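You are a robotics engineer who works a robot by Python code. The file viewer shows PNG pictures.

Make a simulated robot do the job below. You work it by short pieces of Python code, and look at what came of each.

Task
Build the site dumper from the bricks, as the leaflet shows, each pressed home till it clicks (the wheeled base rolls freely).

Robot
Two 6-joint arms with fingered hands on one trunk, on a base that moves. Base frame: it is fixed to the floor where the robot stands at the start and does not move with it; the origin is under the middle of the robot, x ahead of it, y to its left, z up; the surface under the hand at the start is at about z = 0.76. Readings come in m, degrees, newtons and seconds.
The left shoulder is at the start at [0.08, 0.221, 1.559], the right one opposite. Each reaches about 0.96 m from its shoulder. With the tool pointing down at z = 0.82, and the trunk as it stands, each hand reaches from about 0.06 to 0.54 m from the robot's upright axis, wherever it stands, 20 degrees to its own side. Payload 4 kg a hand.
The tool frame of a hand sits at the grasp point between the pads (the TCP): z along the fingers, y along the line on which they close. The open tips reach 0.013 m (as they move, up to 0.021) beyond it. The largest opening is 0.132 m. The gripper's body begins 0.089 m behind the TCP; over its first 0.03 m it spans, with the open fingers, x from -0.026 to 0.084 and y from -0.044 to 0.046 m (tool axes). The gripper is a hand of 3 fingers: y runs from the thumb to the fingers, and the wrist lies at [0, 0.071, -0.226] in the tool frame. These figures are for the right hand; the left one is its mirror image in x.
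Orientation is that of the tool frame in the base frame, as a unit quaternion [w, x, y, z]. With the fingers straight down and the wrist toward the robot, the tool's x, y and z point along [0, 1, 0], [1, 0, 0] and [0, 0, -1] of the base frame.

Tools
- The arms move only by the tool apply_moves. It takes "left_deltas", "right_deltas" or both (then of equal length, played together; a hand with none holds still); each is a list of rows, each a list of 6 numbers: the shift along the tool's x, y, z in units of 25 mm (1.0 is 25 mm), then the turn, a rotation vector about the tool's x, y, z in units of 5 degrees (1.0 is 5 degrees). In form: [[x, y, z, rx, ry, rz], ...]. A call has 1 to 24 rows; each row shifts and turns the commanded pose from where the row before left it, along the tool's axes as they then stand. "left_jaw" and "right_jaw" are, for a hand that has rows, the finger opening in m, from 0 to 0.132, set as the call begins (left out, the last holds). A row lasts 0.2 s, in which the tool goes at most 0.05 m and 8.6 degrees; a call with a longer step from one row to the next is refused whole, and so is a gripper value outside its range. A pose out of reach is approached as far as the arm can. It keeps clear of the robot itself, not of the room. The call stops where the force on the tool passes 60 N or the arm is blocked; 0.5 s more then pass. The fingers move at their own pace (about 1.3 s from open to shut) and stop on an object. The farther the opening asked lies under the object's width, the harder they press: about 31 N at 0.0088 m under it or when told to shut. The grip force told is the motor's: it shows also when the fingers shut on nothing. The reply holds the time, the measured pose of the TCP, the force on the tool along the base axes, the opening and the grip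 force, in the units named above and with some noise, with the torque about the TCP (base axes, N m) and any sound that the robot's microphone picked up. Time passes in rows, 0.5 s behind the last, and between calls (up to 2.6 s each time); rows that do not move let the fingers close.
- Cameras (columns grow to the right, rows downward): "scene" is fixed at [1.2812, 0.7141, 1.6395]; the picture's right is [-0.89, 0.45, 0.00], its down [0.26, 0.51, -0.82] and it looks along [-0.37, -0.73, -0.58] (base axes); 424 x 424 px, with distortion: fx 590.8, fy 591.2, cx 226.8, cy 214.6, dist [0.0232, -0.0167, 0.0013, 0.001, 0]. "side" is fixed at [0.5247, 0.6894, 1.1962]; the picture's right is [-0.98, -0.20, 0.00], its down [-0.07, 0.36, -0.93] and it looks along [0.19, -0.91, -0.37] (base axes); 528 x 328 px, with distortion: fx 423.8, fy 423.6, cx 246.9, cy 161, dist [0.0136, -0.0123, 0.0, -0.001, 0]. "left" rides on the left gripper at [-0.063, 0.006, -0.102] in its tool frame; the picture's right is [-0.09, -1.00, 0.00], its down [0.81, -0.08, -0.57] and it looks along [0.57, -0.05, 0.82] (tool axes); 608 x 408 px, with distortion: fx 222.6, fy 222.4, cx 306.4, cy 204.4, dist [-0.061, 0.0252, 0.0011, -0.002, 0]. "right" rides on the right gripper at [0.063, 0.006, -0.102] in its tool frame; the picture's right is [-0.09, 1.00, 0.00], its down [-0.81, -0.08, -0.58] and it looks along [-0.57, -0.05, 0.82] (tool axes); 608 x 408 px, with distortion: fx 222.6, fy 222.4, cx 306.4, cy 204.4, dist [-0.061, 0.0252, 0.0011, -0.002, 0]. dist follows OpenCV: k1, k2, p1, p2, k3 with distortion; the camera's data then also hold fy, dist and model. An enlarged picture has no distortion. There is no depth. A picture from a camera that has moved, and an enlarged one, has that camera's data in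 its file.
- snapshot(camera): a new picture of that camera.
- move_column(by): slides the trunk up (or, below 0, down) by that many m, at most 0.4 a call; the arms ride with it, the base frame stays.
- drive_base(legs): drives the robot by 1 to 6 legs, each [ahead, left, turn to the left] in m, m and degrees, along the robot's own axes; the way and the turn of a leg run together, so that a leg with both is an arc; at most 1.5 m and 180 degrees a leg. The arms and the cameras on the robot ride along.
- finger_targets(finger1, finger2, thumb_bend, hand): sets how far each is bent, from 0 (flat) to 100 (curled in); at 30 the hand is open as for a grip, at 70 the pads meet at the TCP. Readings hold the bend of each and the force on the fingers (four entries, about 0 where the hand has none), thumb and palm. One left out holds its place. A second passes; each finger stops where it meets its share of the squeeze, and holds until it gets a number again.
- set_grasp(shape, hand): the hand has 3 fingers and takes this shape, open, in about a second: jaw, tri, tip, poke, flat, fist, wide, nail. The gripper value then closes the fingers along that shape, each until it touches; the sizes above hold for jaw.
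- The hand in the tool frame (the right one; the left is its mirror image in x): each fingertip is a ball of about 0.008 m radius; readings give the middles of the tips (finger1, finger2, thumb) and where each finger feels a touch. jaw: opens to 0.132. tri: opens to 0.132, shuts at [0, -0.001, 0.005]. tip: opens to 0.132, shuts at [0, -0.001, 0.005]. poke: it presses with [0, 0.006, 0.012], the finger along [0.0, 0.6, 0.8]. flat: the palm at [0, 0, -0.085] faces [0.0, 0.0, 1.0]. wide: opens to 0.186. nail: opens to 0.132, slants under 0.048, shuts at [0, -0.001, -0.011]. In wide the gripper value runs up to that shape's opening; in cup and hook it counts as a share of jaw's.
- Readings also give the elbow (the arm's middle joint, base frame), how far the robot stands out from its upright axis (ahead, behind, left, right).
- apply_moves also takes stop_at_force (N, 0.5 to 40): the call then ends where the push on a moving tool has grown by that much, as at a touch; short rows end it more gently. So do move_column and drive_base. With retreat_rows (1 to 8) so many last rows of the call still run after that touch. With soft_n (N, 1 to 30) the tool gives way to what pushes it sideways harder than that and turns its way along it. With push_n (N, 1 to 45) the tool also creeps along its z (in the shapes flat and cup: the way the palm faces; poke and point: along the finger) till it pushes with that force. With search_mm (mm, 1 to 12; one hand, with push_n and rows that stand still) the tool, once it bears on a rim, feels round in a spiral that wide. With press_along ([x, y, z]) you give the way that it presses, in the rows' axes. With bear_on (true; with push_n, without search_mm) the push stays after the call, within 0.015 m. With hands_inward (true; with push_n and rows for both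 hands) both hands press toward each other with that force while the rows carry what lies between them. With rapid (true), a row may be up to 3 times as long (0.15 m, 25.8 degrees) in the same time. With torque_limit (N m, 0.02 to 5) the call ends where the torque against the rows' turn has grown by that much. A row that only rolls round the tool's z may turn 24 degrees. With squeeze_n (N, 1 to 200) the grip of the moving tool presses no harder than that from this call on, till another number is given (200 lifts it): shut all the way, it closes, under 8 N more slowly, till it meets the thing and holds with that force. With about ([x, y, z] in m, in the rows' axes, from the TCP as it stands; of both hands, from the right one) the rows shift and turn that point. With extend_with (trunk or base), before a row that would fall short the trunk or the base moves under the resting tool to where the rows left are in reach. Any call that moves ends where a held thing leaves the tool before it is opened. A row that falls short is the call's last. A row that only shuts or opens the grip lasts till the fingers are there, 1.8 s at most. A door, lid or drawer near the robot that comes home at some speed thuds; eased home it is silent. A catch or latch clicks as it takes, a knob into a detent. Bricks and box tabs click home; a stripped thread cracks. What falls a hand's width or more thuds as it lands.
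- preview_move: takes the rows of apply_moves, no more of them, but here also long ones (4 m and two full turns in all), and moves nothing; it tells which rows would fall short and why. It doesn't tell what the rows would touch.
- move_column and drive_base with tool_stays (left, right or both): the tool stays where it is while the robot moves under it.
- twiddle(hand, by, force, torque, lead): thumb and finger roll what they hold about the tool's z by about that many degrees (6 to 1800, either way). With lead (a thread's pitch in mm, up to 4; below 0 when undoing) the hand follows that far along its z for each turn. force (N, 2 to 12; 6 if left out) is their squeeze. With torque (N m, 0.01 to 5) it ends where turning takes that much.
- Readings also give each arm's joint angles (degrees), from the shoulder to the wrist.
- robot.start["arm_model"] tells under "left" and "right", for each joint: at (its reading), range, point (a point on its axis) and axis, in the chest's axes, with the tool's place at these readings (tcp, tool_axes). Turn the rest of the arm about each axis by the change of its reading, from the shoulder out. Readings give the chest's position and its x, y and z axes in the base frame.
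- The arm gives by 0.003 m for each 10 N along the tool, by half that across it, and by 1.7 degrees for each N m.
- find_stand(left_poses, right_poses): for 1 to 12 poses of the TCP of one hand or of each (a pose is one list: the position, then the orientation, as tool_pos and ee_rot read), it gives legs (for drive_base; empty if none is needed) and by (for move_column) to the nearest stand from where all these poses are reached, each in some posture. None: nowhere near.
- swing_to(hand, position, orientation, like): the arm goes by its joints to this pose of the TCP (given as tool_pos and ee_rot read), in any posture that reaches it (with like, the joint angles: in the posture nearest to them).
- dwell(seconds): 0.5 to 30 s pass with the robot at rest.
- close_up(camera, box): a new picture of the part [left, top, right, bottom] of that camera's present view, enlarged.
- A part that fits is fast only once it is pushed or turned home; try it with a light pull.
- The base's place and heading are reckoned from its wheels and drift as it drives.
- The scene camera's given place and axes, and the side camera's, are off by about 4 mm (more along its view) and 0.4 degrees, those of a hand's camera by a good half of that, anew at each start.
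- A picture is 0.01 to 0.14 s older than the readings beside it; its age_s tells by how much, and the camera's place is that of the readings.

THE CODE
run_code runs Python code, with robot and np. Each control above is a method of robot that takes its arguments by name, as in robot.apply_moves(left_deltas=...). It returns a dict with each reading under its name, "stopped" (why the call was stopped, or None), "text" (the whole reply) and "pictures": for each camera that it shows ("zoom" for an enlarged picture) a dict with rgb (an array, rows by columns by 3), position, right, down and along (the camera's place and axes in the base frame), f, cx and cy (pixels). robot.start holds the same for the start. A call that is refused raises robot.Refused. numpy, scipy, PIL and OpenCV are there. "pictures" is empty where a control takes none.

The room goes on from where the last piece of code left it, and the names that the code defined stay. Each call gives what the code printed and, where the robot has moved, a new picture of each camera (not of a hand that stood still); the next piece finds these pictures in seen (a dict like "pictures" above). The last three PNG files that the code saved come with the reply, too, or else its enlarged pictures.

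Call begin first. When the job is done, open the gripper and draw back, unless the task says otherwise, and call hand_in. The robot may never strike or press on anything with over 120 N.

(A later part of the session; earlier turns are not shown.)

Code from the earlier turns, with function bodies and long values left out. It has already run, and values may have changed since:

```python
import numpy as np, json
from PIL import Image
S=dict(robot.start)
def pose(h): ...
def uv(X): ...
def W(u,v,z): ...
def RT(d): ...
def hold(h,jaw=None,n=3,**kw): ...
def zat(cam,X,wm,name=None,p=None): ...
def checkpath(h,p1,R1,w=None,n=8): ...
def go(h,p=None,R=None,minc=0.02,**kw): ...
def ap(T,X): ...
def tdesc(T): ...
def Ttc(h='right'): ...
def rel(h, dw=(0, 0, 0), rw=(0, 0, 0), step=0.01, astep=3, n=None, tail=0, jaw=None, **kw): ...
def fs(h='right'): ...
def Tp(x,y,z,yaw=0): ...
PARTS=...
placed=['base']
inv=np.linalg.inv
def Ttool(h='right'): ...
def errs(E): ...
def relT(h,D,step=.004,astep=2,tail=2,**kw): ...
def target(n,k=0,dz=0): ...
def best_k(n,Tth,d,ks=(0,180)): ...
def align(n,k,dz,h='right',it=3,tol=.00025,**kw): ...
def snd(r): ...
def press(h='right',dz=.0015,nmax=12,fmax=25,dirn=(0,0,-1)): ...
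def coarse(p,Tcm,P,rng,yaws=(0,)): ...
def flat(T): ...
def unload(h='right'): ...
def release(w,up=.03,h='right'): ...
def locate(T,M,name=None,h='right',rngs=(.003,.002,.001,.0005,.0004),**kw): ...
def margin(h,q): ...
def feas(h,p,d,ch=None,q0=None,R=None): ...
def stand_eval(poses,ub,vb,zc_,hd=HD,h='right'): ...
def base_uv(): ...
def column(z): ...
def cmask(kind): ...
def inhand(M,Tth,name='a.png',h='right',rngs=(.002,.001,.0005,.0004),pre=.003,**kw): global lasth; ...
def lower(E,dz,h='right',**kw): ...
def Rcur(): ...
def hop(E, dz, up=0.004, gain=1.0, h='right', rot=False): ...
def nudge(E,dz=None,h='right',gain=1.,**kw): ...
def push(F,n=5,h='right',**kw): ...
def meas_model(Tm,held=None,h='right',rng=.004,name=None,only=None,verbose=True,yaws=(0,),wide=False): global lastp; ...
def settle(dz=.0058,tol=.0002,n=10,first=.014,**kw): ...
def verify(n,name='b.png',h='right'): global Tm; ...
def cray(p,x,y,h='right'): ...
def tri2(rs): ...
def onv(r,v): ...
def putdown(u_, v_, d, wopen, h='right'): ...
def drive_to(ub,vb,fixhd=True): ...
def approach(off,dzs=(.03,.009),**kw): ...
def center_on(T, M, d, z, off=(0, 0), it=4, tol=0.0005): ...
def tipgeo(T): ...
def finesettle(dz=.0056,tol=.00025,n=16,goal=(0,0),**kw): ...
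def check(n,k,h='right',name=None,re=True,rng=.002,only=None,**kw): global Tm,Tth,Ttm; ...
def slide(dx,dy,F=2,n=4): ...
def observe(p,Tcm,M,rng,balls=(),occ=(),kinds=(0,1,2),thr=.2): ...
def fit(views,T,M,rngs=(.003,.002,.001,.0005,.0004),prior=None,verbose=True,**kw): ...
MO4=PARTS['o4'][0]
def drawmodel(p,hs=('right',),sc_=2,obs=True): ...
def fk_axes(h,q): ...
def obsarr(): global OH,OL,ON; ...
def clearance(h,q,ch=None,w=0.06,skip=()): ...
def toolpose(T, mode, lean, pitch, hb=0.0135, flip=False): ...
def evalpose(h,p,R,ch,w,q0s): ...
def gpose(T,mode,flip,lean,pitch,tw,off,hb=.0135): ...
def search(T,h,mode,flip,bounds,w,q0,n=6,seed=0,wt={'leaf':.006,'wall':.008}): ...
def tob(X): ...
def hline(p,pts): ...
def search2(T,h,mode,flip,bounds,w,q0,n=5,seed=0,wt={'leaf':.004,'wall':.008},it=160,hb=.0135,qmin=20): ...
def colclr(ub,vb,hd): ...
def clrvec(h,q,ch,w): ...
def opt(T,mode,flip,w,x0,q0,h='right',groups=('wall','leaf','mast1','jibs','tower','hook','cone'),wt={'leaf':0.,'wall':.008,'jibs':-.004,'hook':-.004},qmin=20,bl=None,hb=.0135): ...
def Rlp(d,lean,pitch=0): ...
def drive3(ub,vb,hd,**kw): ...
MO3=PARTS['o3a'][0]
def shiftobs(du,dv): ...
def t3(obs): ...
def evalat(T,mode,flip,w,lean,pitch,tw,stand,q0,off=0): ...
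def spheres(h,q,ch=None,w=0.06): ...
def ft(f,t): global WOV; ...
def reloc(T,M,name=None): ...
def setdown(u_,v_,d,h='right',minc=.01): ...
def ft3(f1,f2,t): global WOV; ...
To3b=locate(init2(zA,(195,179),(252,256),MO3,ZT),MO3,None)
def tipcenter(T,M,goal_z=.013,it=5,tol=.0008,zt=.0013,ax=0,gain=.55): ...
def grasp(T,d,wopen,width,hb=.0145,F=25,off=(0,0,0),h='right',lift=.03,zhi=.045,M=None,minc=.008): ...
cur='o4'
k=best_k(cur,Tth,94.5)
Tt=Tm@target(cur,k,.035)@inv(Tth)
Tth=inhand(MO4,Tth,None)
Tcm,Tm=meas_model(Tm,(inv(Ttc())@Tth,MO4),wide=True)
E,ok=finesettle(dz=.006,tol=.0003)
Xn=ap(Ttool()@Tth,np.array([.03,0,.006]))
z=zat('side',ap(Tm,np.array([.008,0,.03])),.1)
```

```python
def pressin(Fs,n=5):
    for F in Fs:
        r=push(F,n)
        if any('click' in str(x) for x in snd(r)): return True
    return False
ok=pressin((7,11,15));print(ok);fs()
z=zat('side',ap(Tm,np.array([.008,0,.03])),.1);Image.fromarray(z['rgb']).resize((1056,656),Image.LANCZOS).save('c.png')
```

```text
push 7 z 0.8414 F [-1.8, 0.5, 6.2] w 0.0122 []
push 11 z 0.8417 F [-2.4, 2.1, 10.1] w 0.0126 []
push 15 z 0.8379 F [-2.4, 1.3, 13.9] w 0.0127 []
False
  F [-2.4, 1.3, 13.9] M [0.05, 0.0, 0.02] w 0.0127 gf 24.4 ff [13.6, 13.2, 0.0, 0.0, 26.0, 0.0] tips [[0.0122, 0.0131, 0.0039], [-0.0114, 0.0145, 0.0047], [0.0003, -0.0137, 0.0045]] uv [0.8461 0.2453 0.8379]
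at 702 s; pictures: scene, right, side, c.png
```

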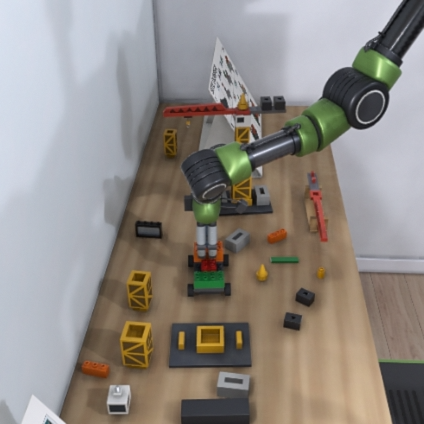

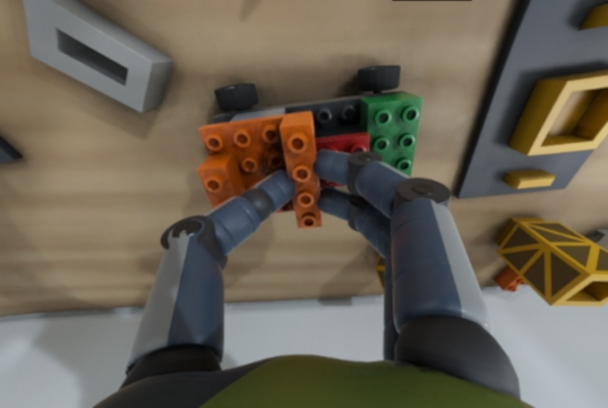

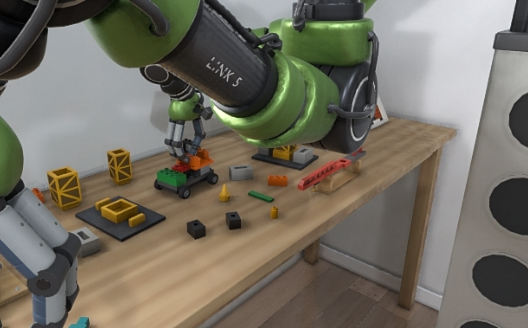

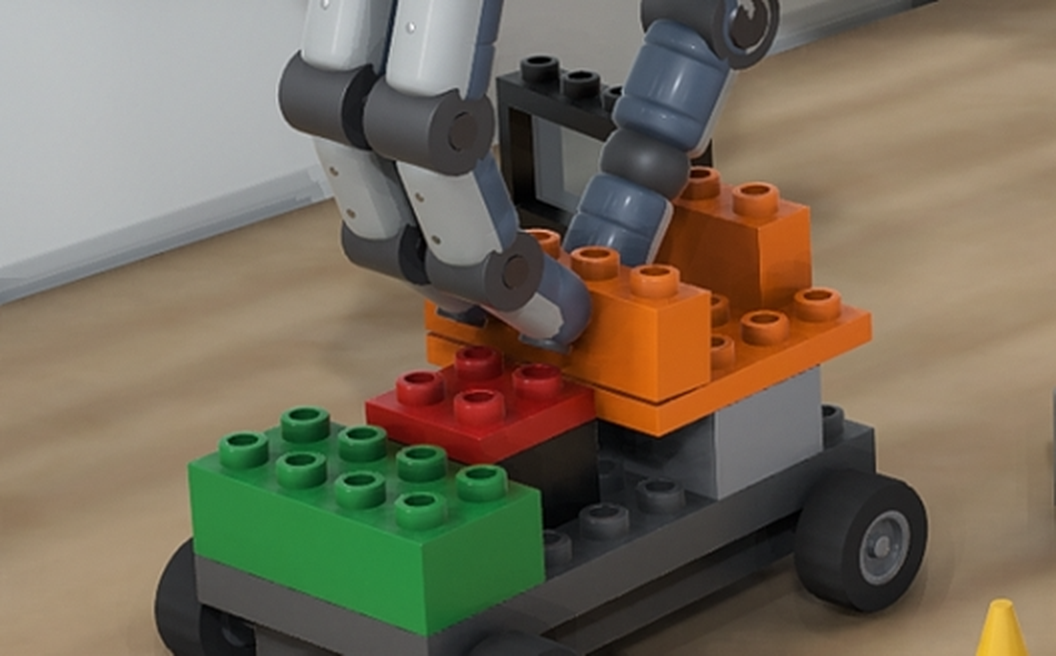

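```python
ok=pressin((18,22,26));print(ok);fs()
z=zat('side',ap(Tm,np.array([.008,0,.03])),.1);Image.fromarray(z['rgb']).resize((1056,656),Image.LANCZOS).save('c.png')
```

```text
push 18 z 0.8376 F [-3.3, 2.4, 16.3] w 0.0131 []
push 22 z 0.8360 F [-3.3, 2.1, 21.7] w 0.0149 ['heard: click']
True
  F [-3.3, 2.1, 21.7] M [0.09, 0.01, 0.01] w 0.0149 gf 25.1 ff [15.4, 14.2, 0.0, 0.0, 29.7, 0.0] tips [[0.0116, 0.0158, 0.0041], [-0.0116, 0.0152, 0.0033], [-0.0008, -0.0105, 0.0016]] uv [0.846 0.246 0.836]
at 704 s; pictures: scene, side, c.png
```

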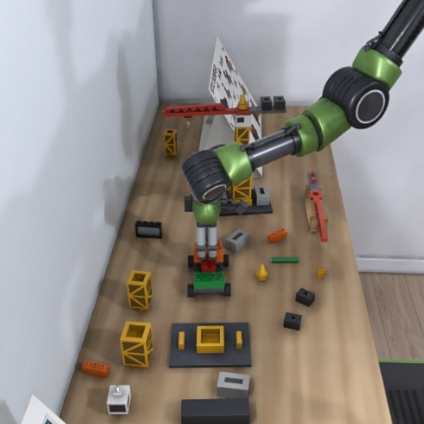

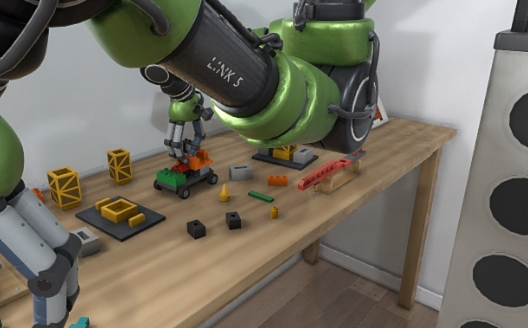

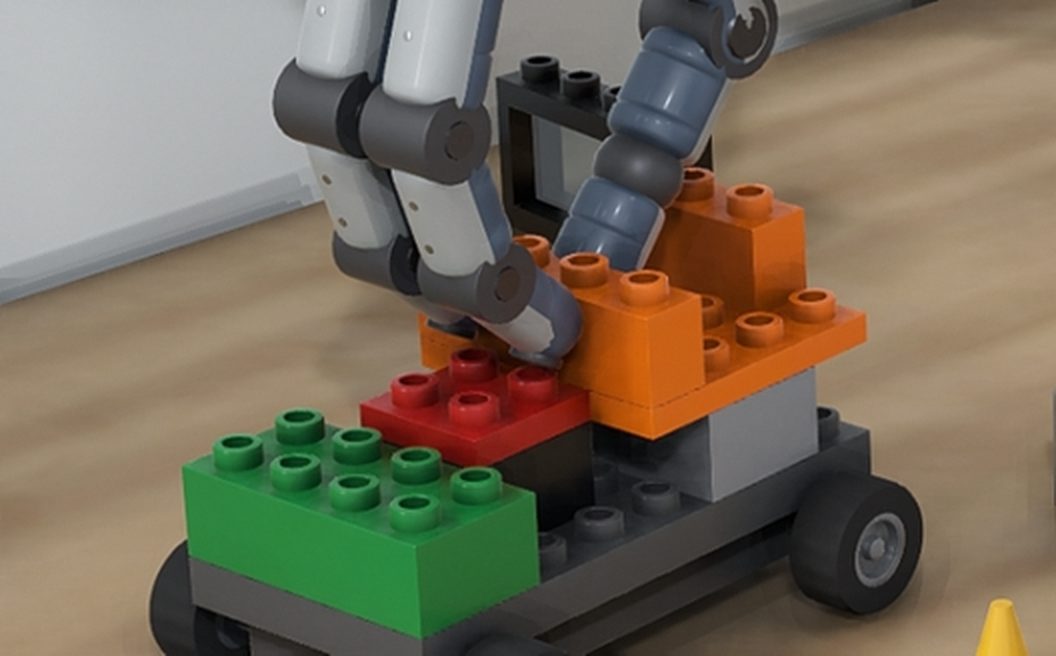

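```python
release(.026,.04);placed.append('o4');hold('right',.10,6);verify('o4')
```

```text
released [0.2, -0.5, 0.0] []
[]
 wide search: shift mm [ 4. -0.  0.] yaw 0 score 5.87 vs 2.61
 model: studs 23 / 25 err 0.37 1.13 [0.8441 0.2532 0.7923] -86.02 [0.002 0.004 1.   ] 
 VERIFY o4 (height over seat, sideways) mm per stud: [(-0.5, 0.1), (-0.3, 0.1), (-0.2, 0.2), (-0.2, 0.1)]
at 713 s; pictures: scene, right, side, b.png, a.png
```

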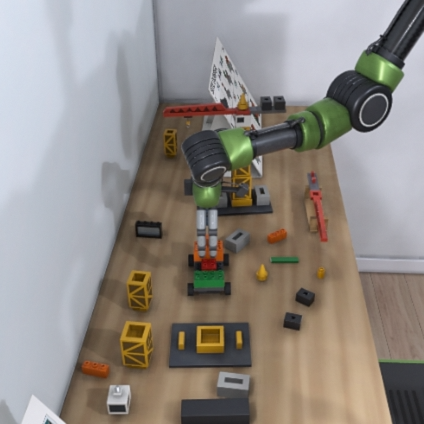

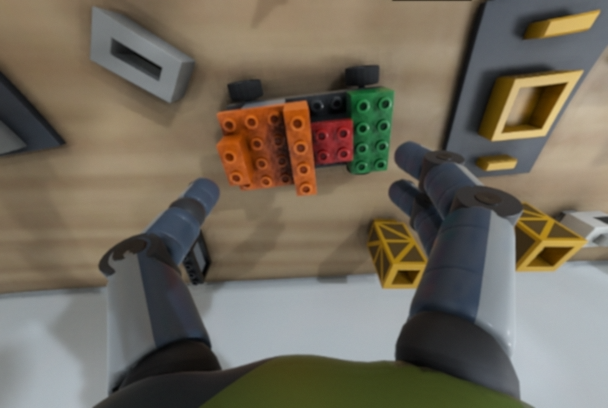

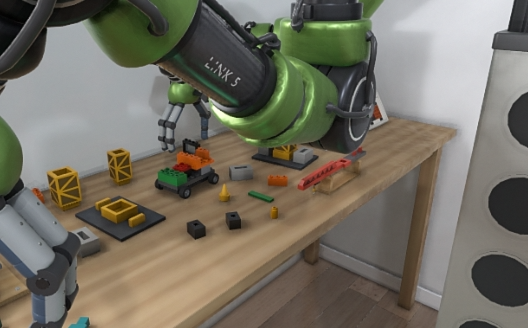

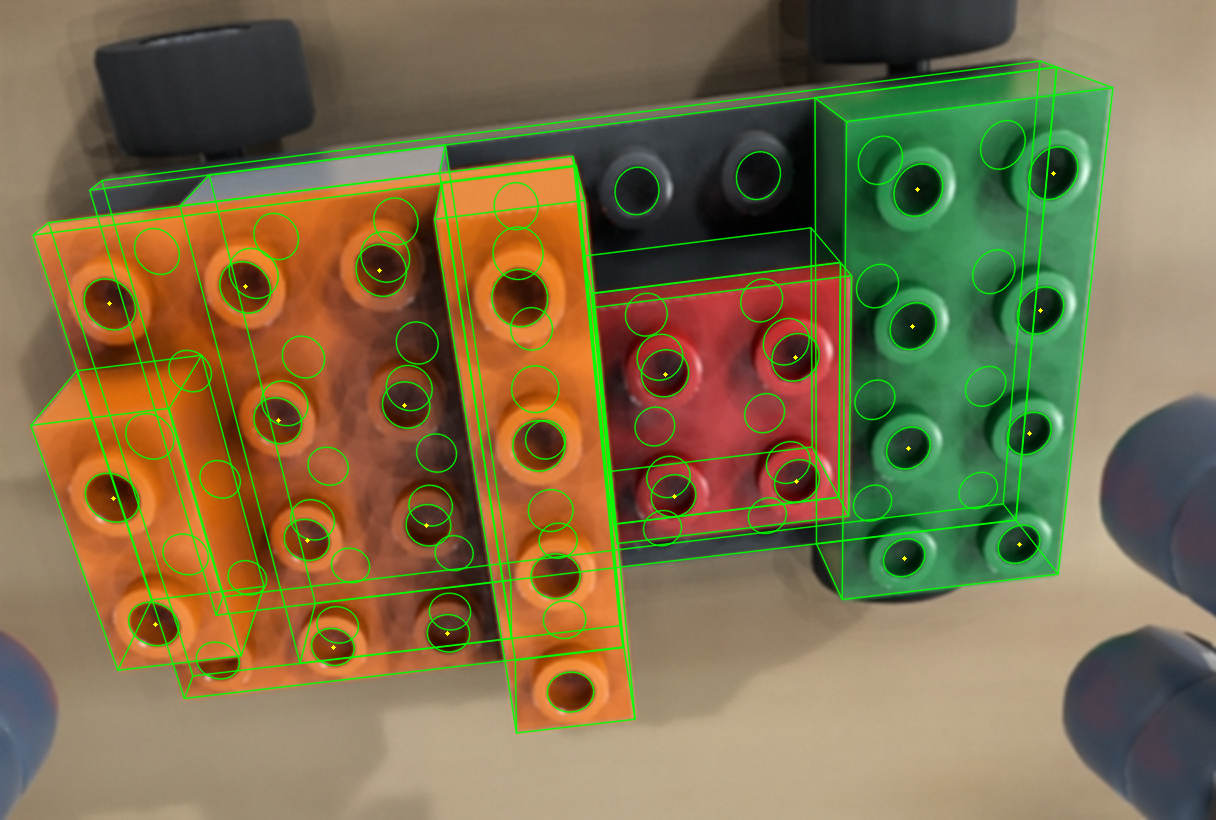

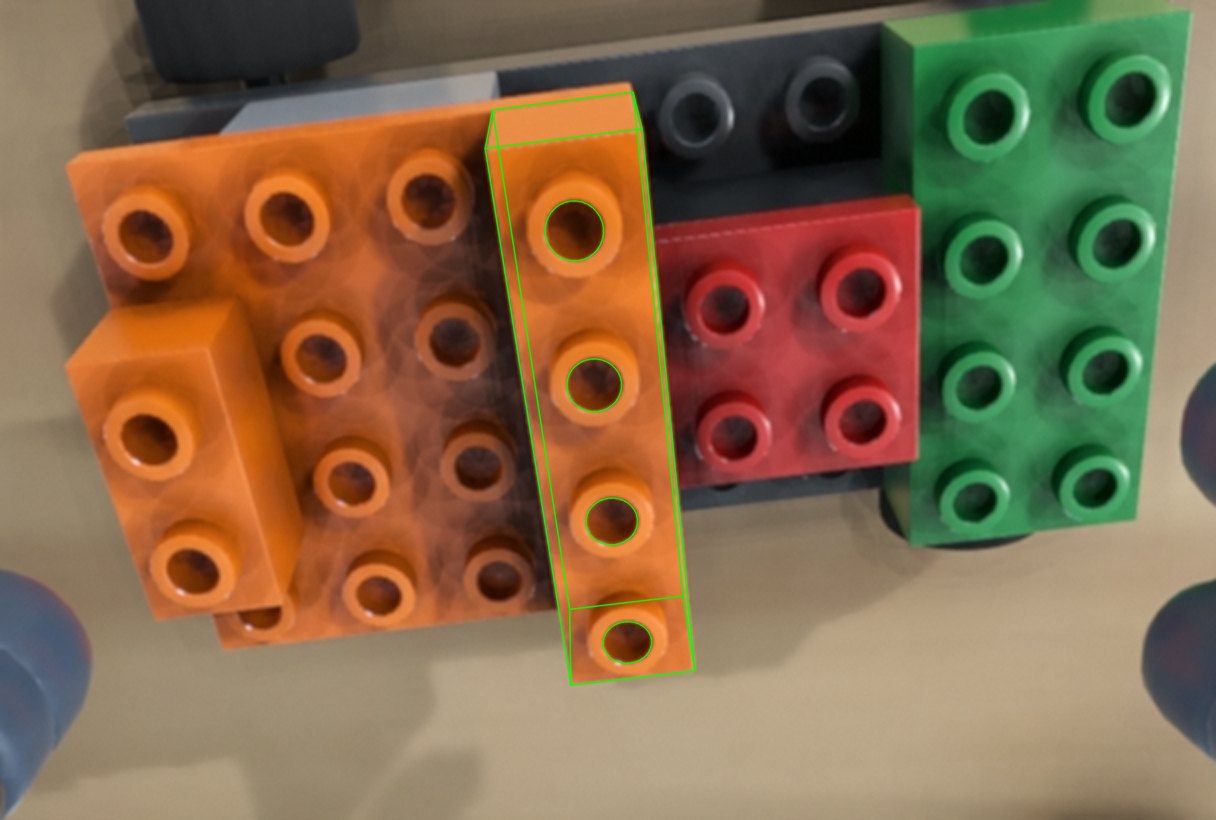

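```python
go('right',W(.80,.20,.90),RT(110),jaw=.04,minc=.02)
c=uv(To3b[:3,3]);go('right',W(c[0]+.005,c[1],.85),RT(125.6),minc=.015);hold('right',None,2)
T3=reloc(To3b,MO3,'b.png');dl=tdesc(T3)[1];print(dl)
grasp(T3,dl%180+90,.036,.016,hb=.0155,F=25,off=(.004 if 0<dl<90 else -.004,0,0),M=MO3);tipgeo(Tth)
```

```text
right t 714.4 p [ 0.7944 -0.2207  0.9008] z [ 0.002  0.002 -1.   ] yaw_y 80.36 F [1.0, 0.6, 0.1] w 0.0442 gf 0.1 stop None
right t 716.2 p [ 0.6482 -0.2447  0.849 ] z [ 0.004  0.002 -1.   ] yaw_y 96.19 F [-0.3, 0.0, 0.0] w 0.0397 gf 0.1 stop None
 fit: edges [94] studs [3] inl 0.98 grow 0.03
located [0.6858 0.1025 0.7604] 35.62 [-0.001 -0.     1.   ]
35.62
grasp check (0.026, 'jib2', 'pip') 4.318120190206701e-12 [-23.  -9.   0.  92. -40. -77. -95.]
  F [0.0, -0.8, -0.1] M [0.04, 0.01, -0.02] w 0.0368 gf 0.0 ff [0.0, 0.0, 0.0, 0.0, 0.0, 0.1] tips [[0.0119, 0.0265, 0.006], [-0.0119, 0.0257, 0.0046], [-0.0002, -0.027, 0.0039]] uv [0.69   0.1061 0.7812]
  F [0.8, 0.1, 0.1] M [-0.02, -0.04, 0.0] w 0.014 gf 25.3 ff [11.8, 11.9, 0.0, 0.0, 23.7, 0.1] tips [[0.0116, 0.0125, 0.0051], [-0.012, 0.0122, 0.0053], [-0.0005, -0.0136, 0.0015]] uv [0.6898 0.1063 0.7812]
[]
  F [0.7, -0.1, 0.2] M [0.01, -0.03, 0.0] w 0.014 gf 24.7 ff [11.8, 11.9, 0.0, 0.0, 23.7, 0.0] tips [[0.0116, 0.0125, 0.0051], [-0.012, 0.0122, 0.0053], [-0.0005, -0.0136, 0.0015]] uv [0.6887 0.1058 0.81  ]
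[]
 fit: edges [109] studs [3] inl 0.99 grow -0.03
in hand mm [ 4.83 -1.16 18.95] z axis [-0.     0.074 -0.997] x axis [-1.    -0.002  0.   ]
 tips in part frame [[-6.8, 12.6, 14.8], [16.8, 12.3, 14.6], [5.4, -13.7, 16.5]]
at 725 s; pictures: scene, right, side, b.png, a.png
```

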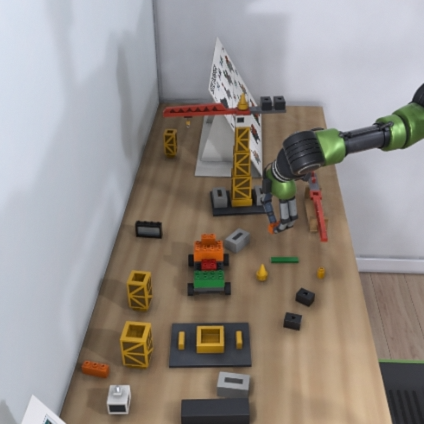

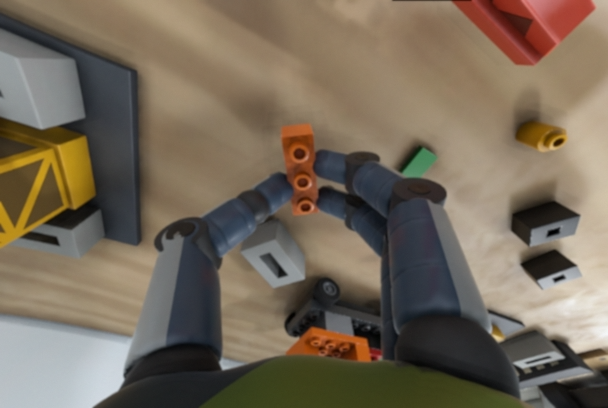

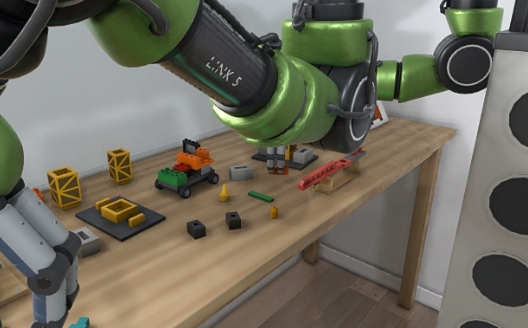

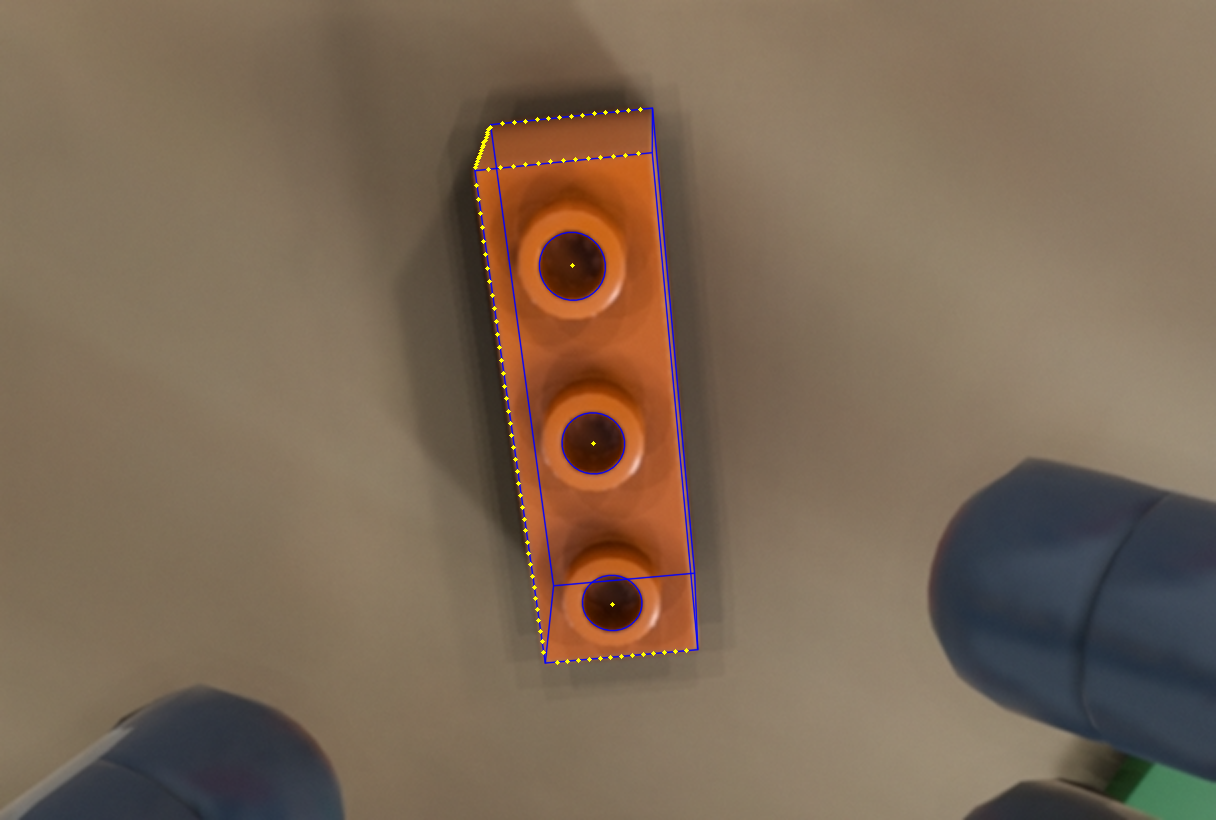

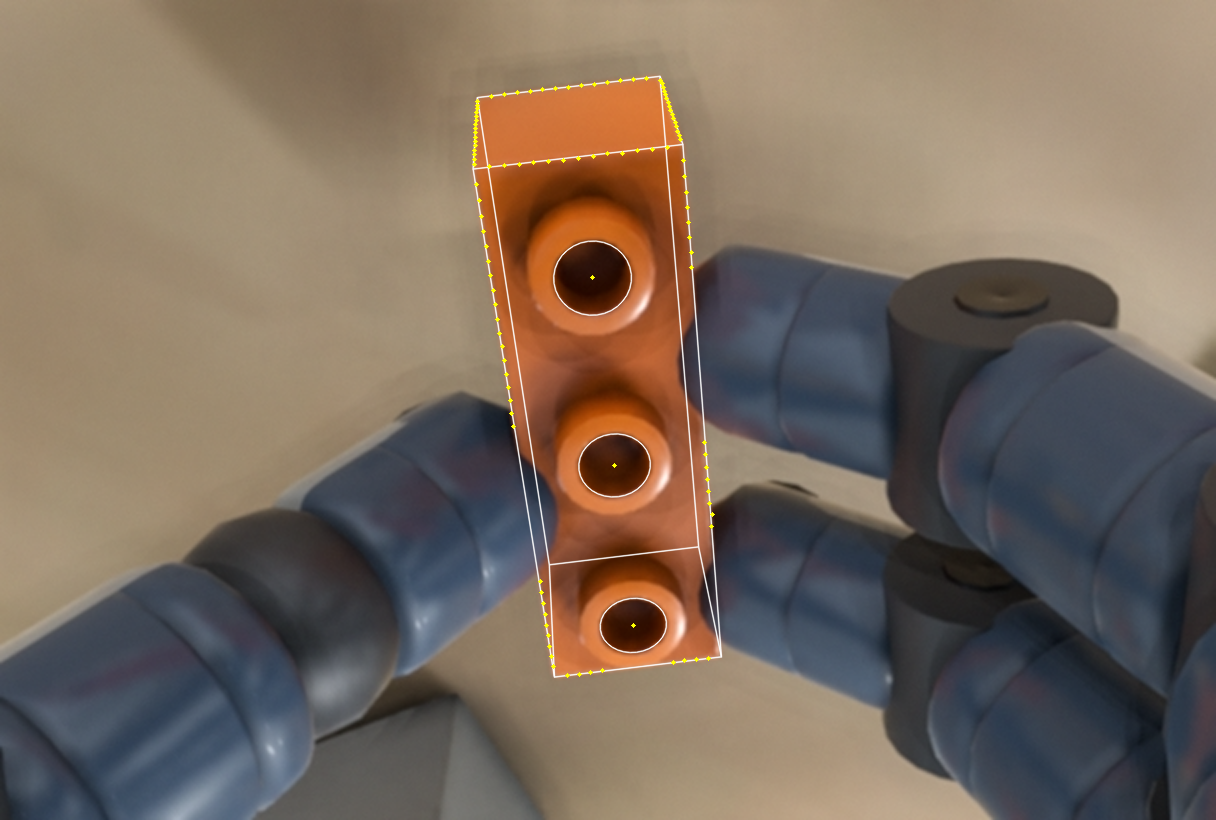

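```python
def mkprior(T0):
    x0=T0[0,3];zx=T0[2,0]
    return lambda T:np.array([(T[0,3]-x0)/.00003,(T[2,0]-zx)/.002])
PR=mkprior(Tth)
cur='o3a';k=best_k(cur,Tth,184.5);print(k,PARTS[cur][1][:3,3])
go('right',W(.72,.14,.89),RT(135),minc=.02)
Tt=Tm@Tp(.003,-.003,0)@target(cur,k,.04)@inv(Tth);print(uv(Tt[:3,3]),checkpath('right',Tt[:3,3],Tt[:3,:3]))
go('right',Tt[:3,3]+[0,0,.01],Tt[:3,:3],minc=.02);go('right',Tt[:3,3],Tt[:3,:3],step=.01);hold('right',None,2)
Tth=inhand(MO3,Tth,None,prior=PR);Tcm,Tm=meas_model(Tm,(inv(Ttc())@Tth,MO3),wide=True)
E=approach((.003,-.003,0),dzs=(.03,),prior=PR);E=check(cur,k,name='b.png',prior=PR);print(S['right_joint angles']);tipgeo(Ttm)
```

```text
180 [ 0.04   -0.024   0.0256]
right t 726.8 p [ 0.6949 -0.2322  0.8899] z [-0.     0.002 -1.   ] yaw_y 105.29 F [0.5, 0.0, 0.0] w 0.0139 gf 25.4 stop None
[0.8228 0.2169 0.8771] ((0.086, 'cw1', 'tip'), 1.538816258566481e-08, array([ -23.2283,    9.7207,    0.    ,   88.383 ,  -12.3514,  -64.492 , -158.9214]))
right t 728.9 p [ 0.8252 -0.2174  0.8872] z [-0.071  0.019 -0.997] yaw_y 154.81 F [0.3, -0.3, 0.1] w 0.0139 gf 24.9 stop None
right t 729.8 p [ 0.8222 -0.2154  0.8771] z [-0.066  0.03  -0.997] yaw_y 154.23 F [-0.7, 0.1, 0.3] w 0.0137 gf 24.6 stop None
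 fit: edges [107] studs [3] inl 0.98 grow -0.00
in hand mm [ 4.84 -1.29 18.91] z axis [ 0.002  0.049 -0.999] x axis [-1.    -0.004 -0.002]
 wide search: shift mm [-0.5 -2.  -0. ] yaw 0 score 2.63 vs 1.70
 model: studs 12 / 12 err 0.17 0.96 [0.8425 0.2539 0.7915] -85.91 [ 0.003 -0.001  1.   ] 
 brick vs seat: pos mm [ 0.54  0.17 40.11] rot deg [ 1.06  0.03 -0.45]
 fit: edges [107] studs [3] inl 0.97 grow -0.01
in hand mm [ 4.84 -1.29 18.89] z axis [ 0.003  0.048 -0.999] x axis [-1.    -0.005 -0.003]
 model: studs 12 / 13 err 0.14 0.22 [0.8428 0.254  0.7915] -85.95 [ 0.002 -0.003  1.   ] 
 brick vs seat: pos mm [-1.23  0.19 30.06] rot deg [ 0.45 -0.13 -0.18]
 fit: edges [107] studs [3] inl 0.97 grow -0.01
in hand mm [ 4.84 -1.29 18.89] z axis [ 0.002  0.049 -0.999] x axis [-1.    -0.005 -0.003]
 model: studs 13 / 13 err 0.17 0.84 [0.8428 0.2538 0.7916] -85.98 [ 0.004 -0.003  1.   ] 
 brick vs seat: pos mm [-1.16  0.15 29.86] rot deg [ 0.4  -0.17 -0.16]
[-23.5, 8.5, 0.0, 88.3, -12.7, -62.3, -158.3]
 tips in part frame [[48.7, -37.0, 70.0], [24.7, -36.5, 71.0], [37.1, -10.0, 70.7]]
at 731 s; pictures: scene, right, side, a.png, b.png
```

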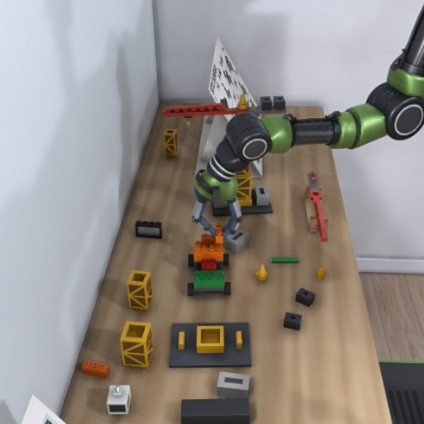

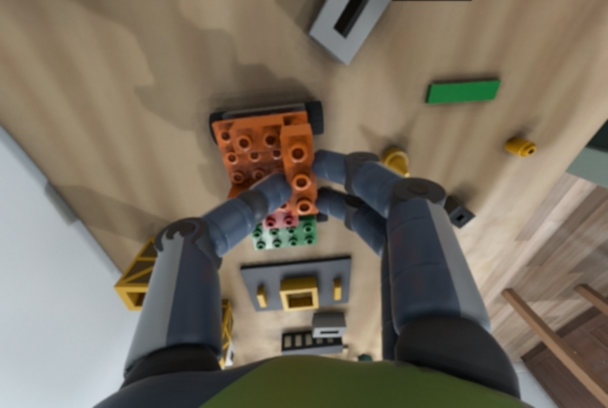

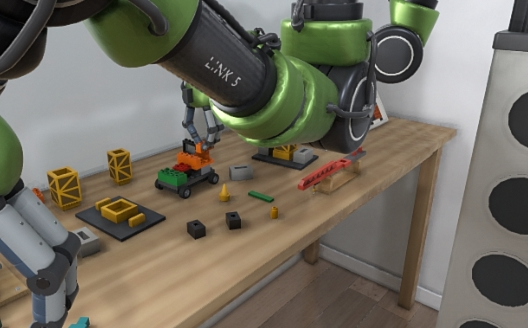

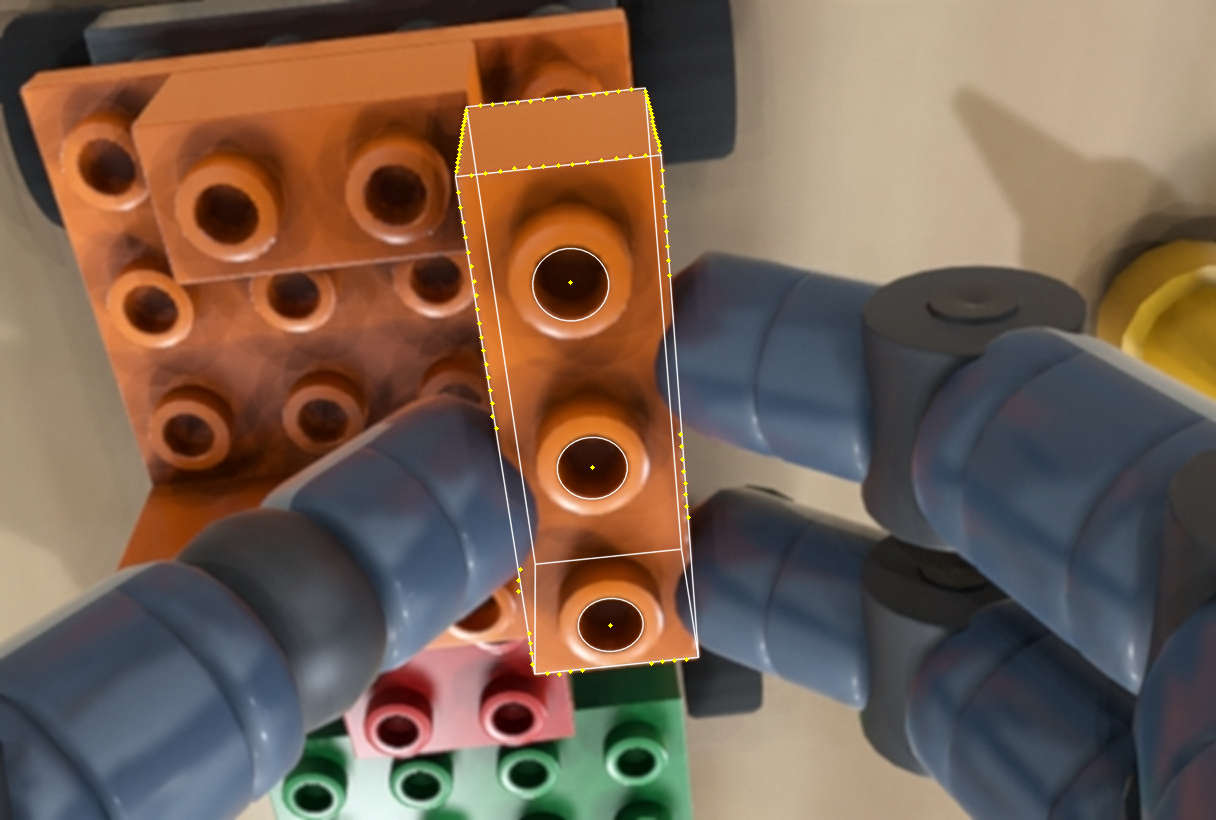

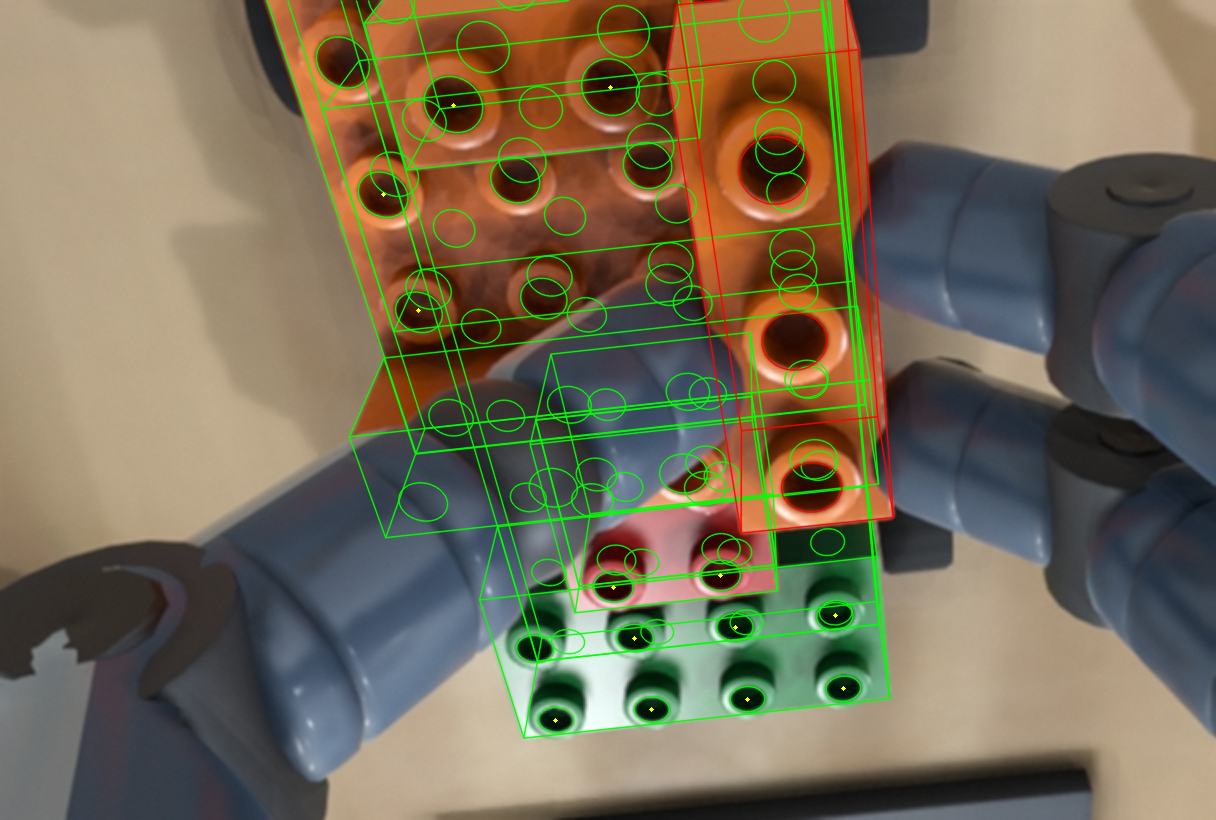

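```python
E=approach((2.5,-2.5,0),dzs=(.027,),prior=PR)
if E[0,3]<-.0012 and E[1,3]>.0012:
    relT('right',Ttm@Tp(2.2,-2.2,0)@target(cur,k,.011)@inv(Tth),step=.004,stop_at_force=2.5);E=check(cur,k,prior=PR);fs()
    E,ok=finesettle(dz=.0065,tol=.0003,goal=(-.0001,.0001));print(ok)
    E=check(cur,k,name='b.png',prior=PR);fs()
```

```text
brick vs seat: pos mm [-1.14  0.15 29.88] rot deg [ 0.43 -0.16 -0.17]
 fit: edges [101] studs [3] inl 0.98 grow -0.00
in hand mm [ 4.84 -1.31 18.89] z axis [ 0.002  0.049 -0.999] x axis [-1.    -0.005 -0.003]
 model: studs 13 / 13 err 0.17 0.83 [0.8434 0.2535 0.7909] -85.84 [ 0.004 -0.002  1.   ] 
 brick vs seat: pos mm [-2.41  3.31 27.16] rot deg [-0.19  0.24  0.27]
 fit: edges [110] studs [3] inl 0.97 grow 0.00
in hand mm [ 4.83 -1.31 18.91] z axis [ 0.002  0.048 -0.999] x axis [-1.    -0.006 -0.002]
 model: studs 14 / 14 err 0.11 0.35 [0.8433 0.254  0.7913] -85.96 [0.002 0.001 1.   ] 
 brick vs seat: pos mm [-2.65  1.5  10.88] rot deg [ 0.11 -0.27 -0.18]
  F [-0.6, 0.6, -0.1] M [0.0, 0.01, -0.02] w 0.0137 gf 24.4 ff [11.2, 12.1, 0.0, 0.1, 23.4, 0.1] tips [[0.0123, 0.0124, 0.0051], [-0.0117, 0.0119, 0.0041], [0.0008, -0.0146, 0.0029]] uv [0.8188 0.2141 0.8481]
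 brick vs seat: pos mm [-2.7   1.51 10.99] rot deg [ 0.12 -0.24 -0.16]
 brick vs seat: pos mm [-0.89 -0.41  5.64] rot deg [ 0.15 -0.19 -0.13]
 brick vs seat: pos mm [-0.14 -0.27  6.  ] rot deg [ 0.12 -0.21 -0.14]
 brick vs seat: pos mm [-0.01  0.03  6.38] rot deg [ 0.12 -0.22 -0.14]
True
 fit: edges [108] studs [3] inl 0.96 grow -0.01
in hand mm [ 4.84 -1.32 18.89] z axis [ 0.002  0.048 -0.999] x axis [-1.    -0.006 -0.002]
 model: studs 14 / 14 err 0.15 0.41 [0.8431 0.2538 0.7919] -85.94 [0.002 0.001 1.   ] 
 brick vs seat: pos mm [-0.02  0.02  6.4 ] rot deg [ 0.1  -0.22 -0.15]
  F [-0.1, 0.5, 0.1] M [0.01, -0.01, 0.03] w 0.0137 gf 24.9 ff [11.4, 12.1, 0.0, 0.0, 23.4, 0.1] tips [[0.0123, 0.0124, 0.0051], [-0.0117, 0.0119, 0.0041], [0.0008, -0.0146, 0.0029]] uv [0.8203 0.217  0.8439]
at 736 s; pictures: scene, right, side, a.png, b.png
```

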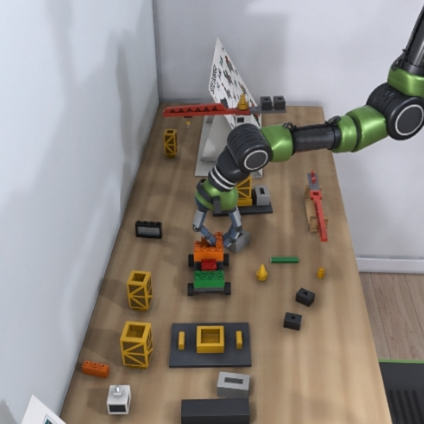

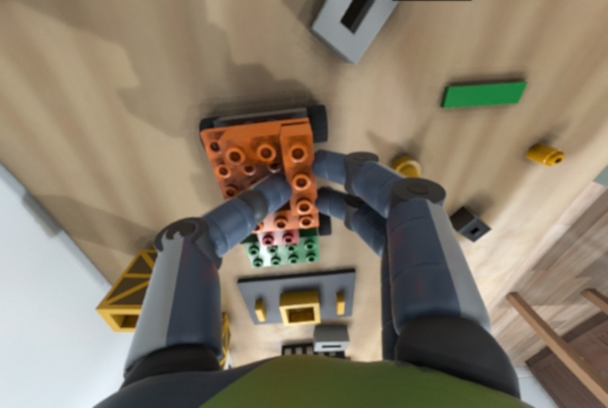

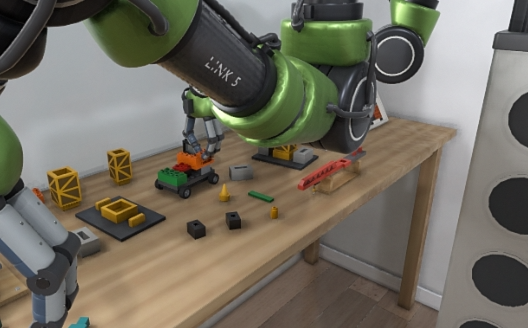

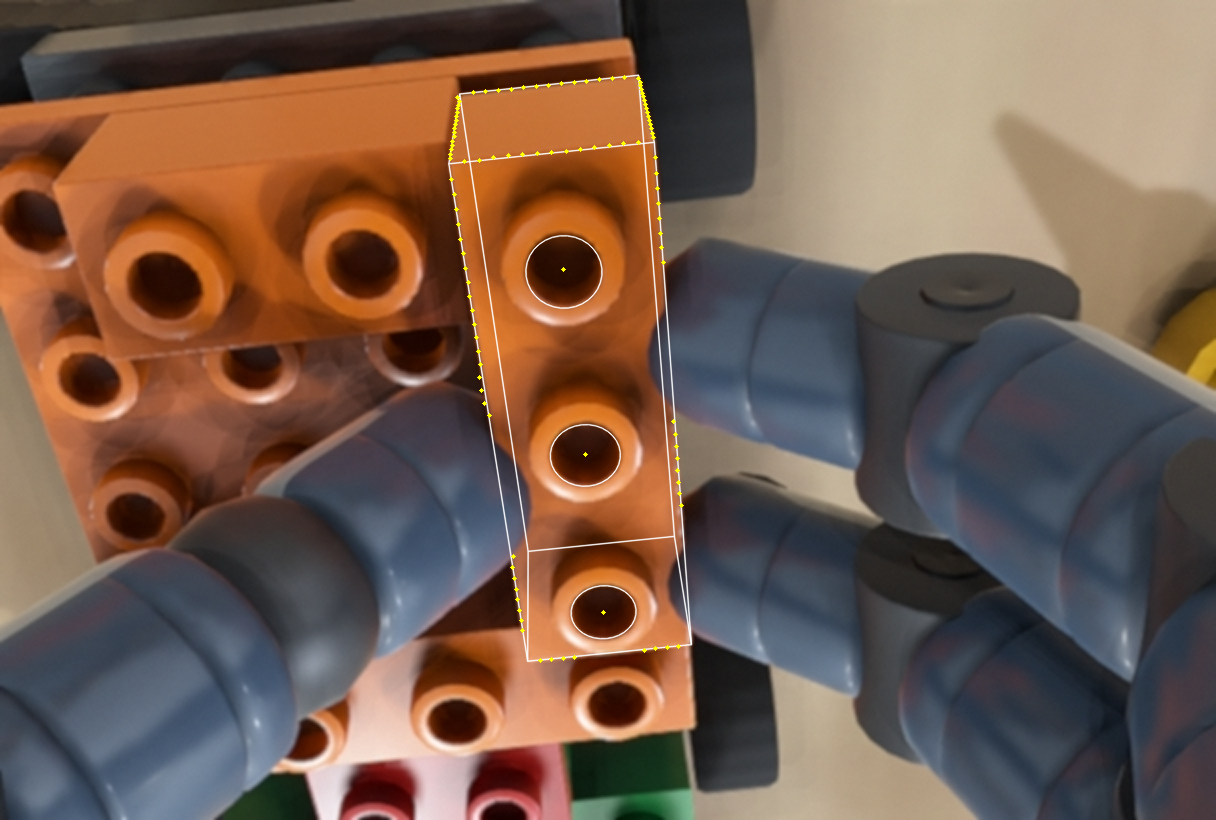

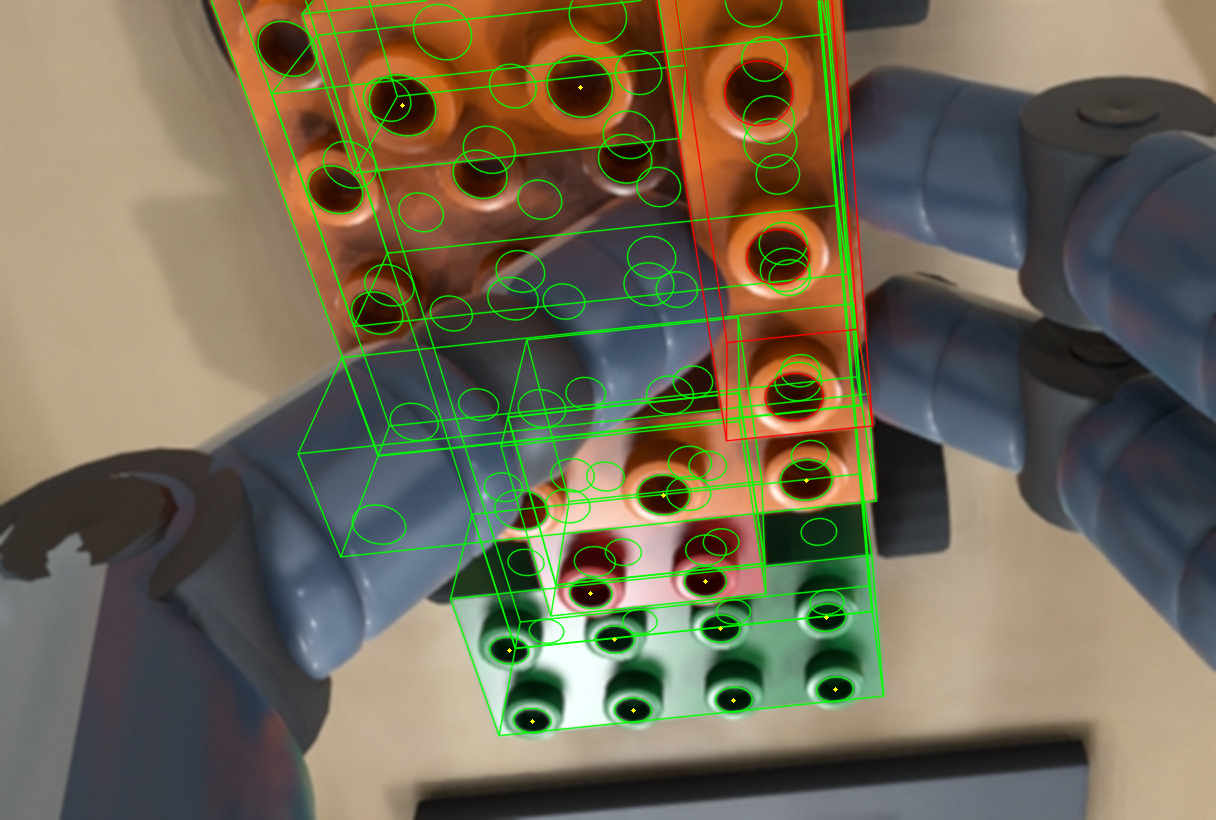

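```python
push(3,7);E=check(cur,k,name='b.png',prior=PR)
if E[2,3]<.0039:
    ok=pressin((7,11,15,19));print(ok);fs();E=check(cur,k,name='b.png',prior=PR)
z=zat('side',ap(Tm,np.array([.02,0,.03])),.1);Image.fromarray(z['rgb']).resize((1056,656),Image.LANCZOS).save('c.png')
```

```text
push 3 z 0.8404 F [-0.5, -0.6, 2.0] w 0.0141 []
 fit: edges [109] studs [3] inl 0.97 grow -0.00
in hand mm [ 4.83 -1.11 18.67] z axis [-0.003  0.026 -1.   ] x axis [-1.     0.001  0.003]
 model: studs 14 / 14 err 0.1 0.24 [0.8428 0.2541 0.7919] -85.91 [0.002 0.001 1.   ] 
 brick vs seat: pos mm [0.11 0.12 3.24] rot deg [1.31 0.1  0.19]
push 7 z 0.8399 F [-0.9, 1.4, 5.9] w 0.0142 []
push 11 z 0.8375 F [-2.1, 0.7, 8.5] w 0.0143 []
push 15 z 0.8351 F [-2.9, 1.6, 14.8] w 0.0146 ['heard: click']
True
  F [-2.9, 1.6, 14.8] M [0.02, 0.03, 0.03] w 0.0146 gf 25.1 ff [14.5, 14.0, 0.0, 0.0, 25.0, 0.1] tips [[0.0126, 0.0118, 0.0039], [-0.0117, 0.0119, 0.0041], [0.0004, -0.0142, 0.0037]] uv [0.8207 0.2178 0.8351]
 fit: edges [98] studs [3] inl 0.98 grow -0.03
in hand mm [ 4.83 -0.89 17.88] z axis [ 0.     0.027 -1.   ] x axis [-1.    -0.002 -0.   ]
 model: studs 14 / 14 err 0.15 0.31 [0.8419 0.2545 0.7909] -85.92 [ 0.001 -0.001  1.   ] 
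 brick vs seat: pos mm [-0.04  0.09  0.19] rot deg [ 1.05  0.03 -0.01]
at 741 s; pictures: scene, right, side, a.png, b.png, c.png
```

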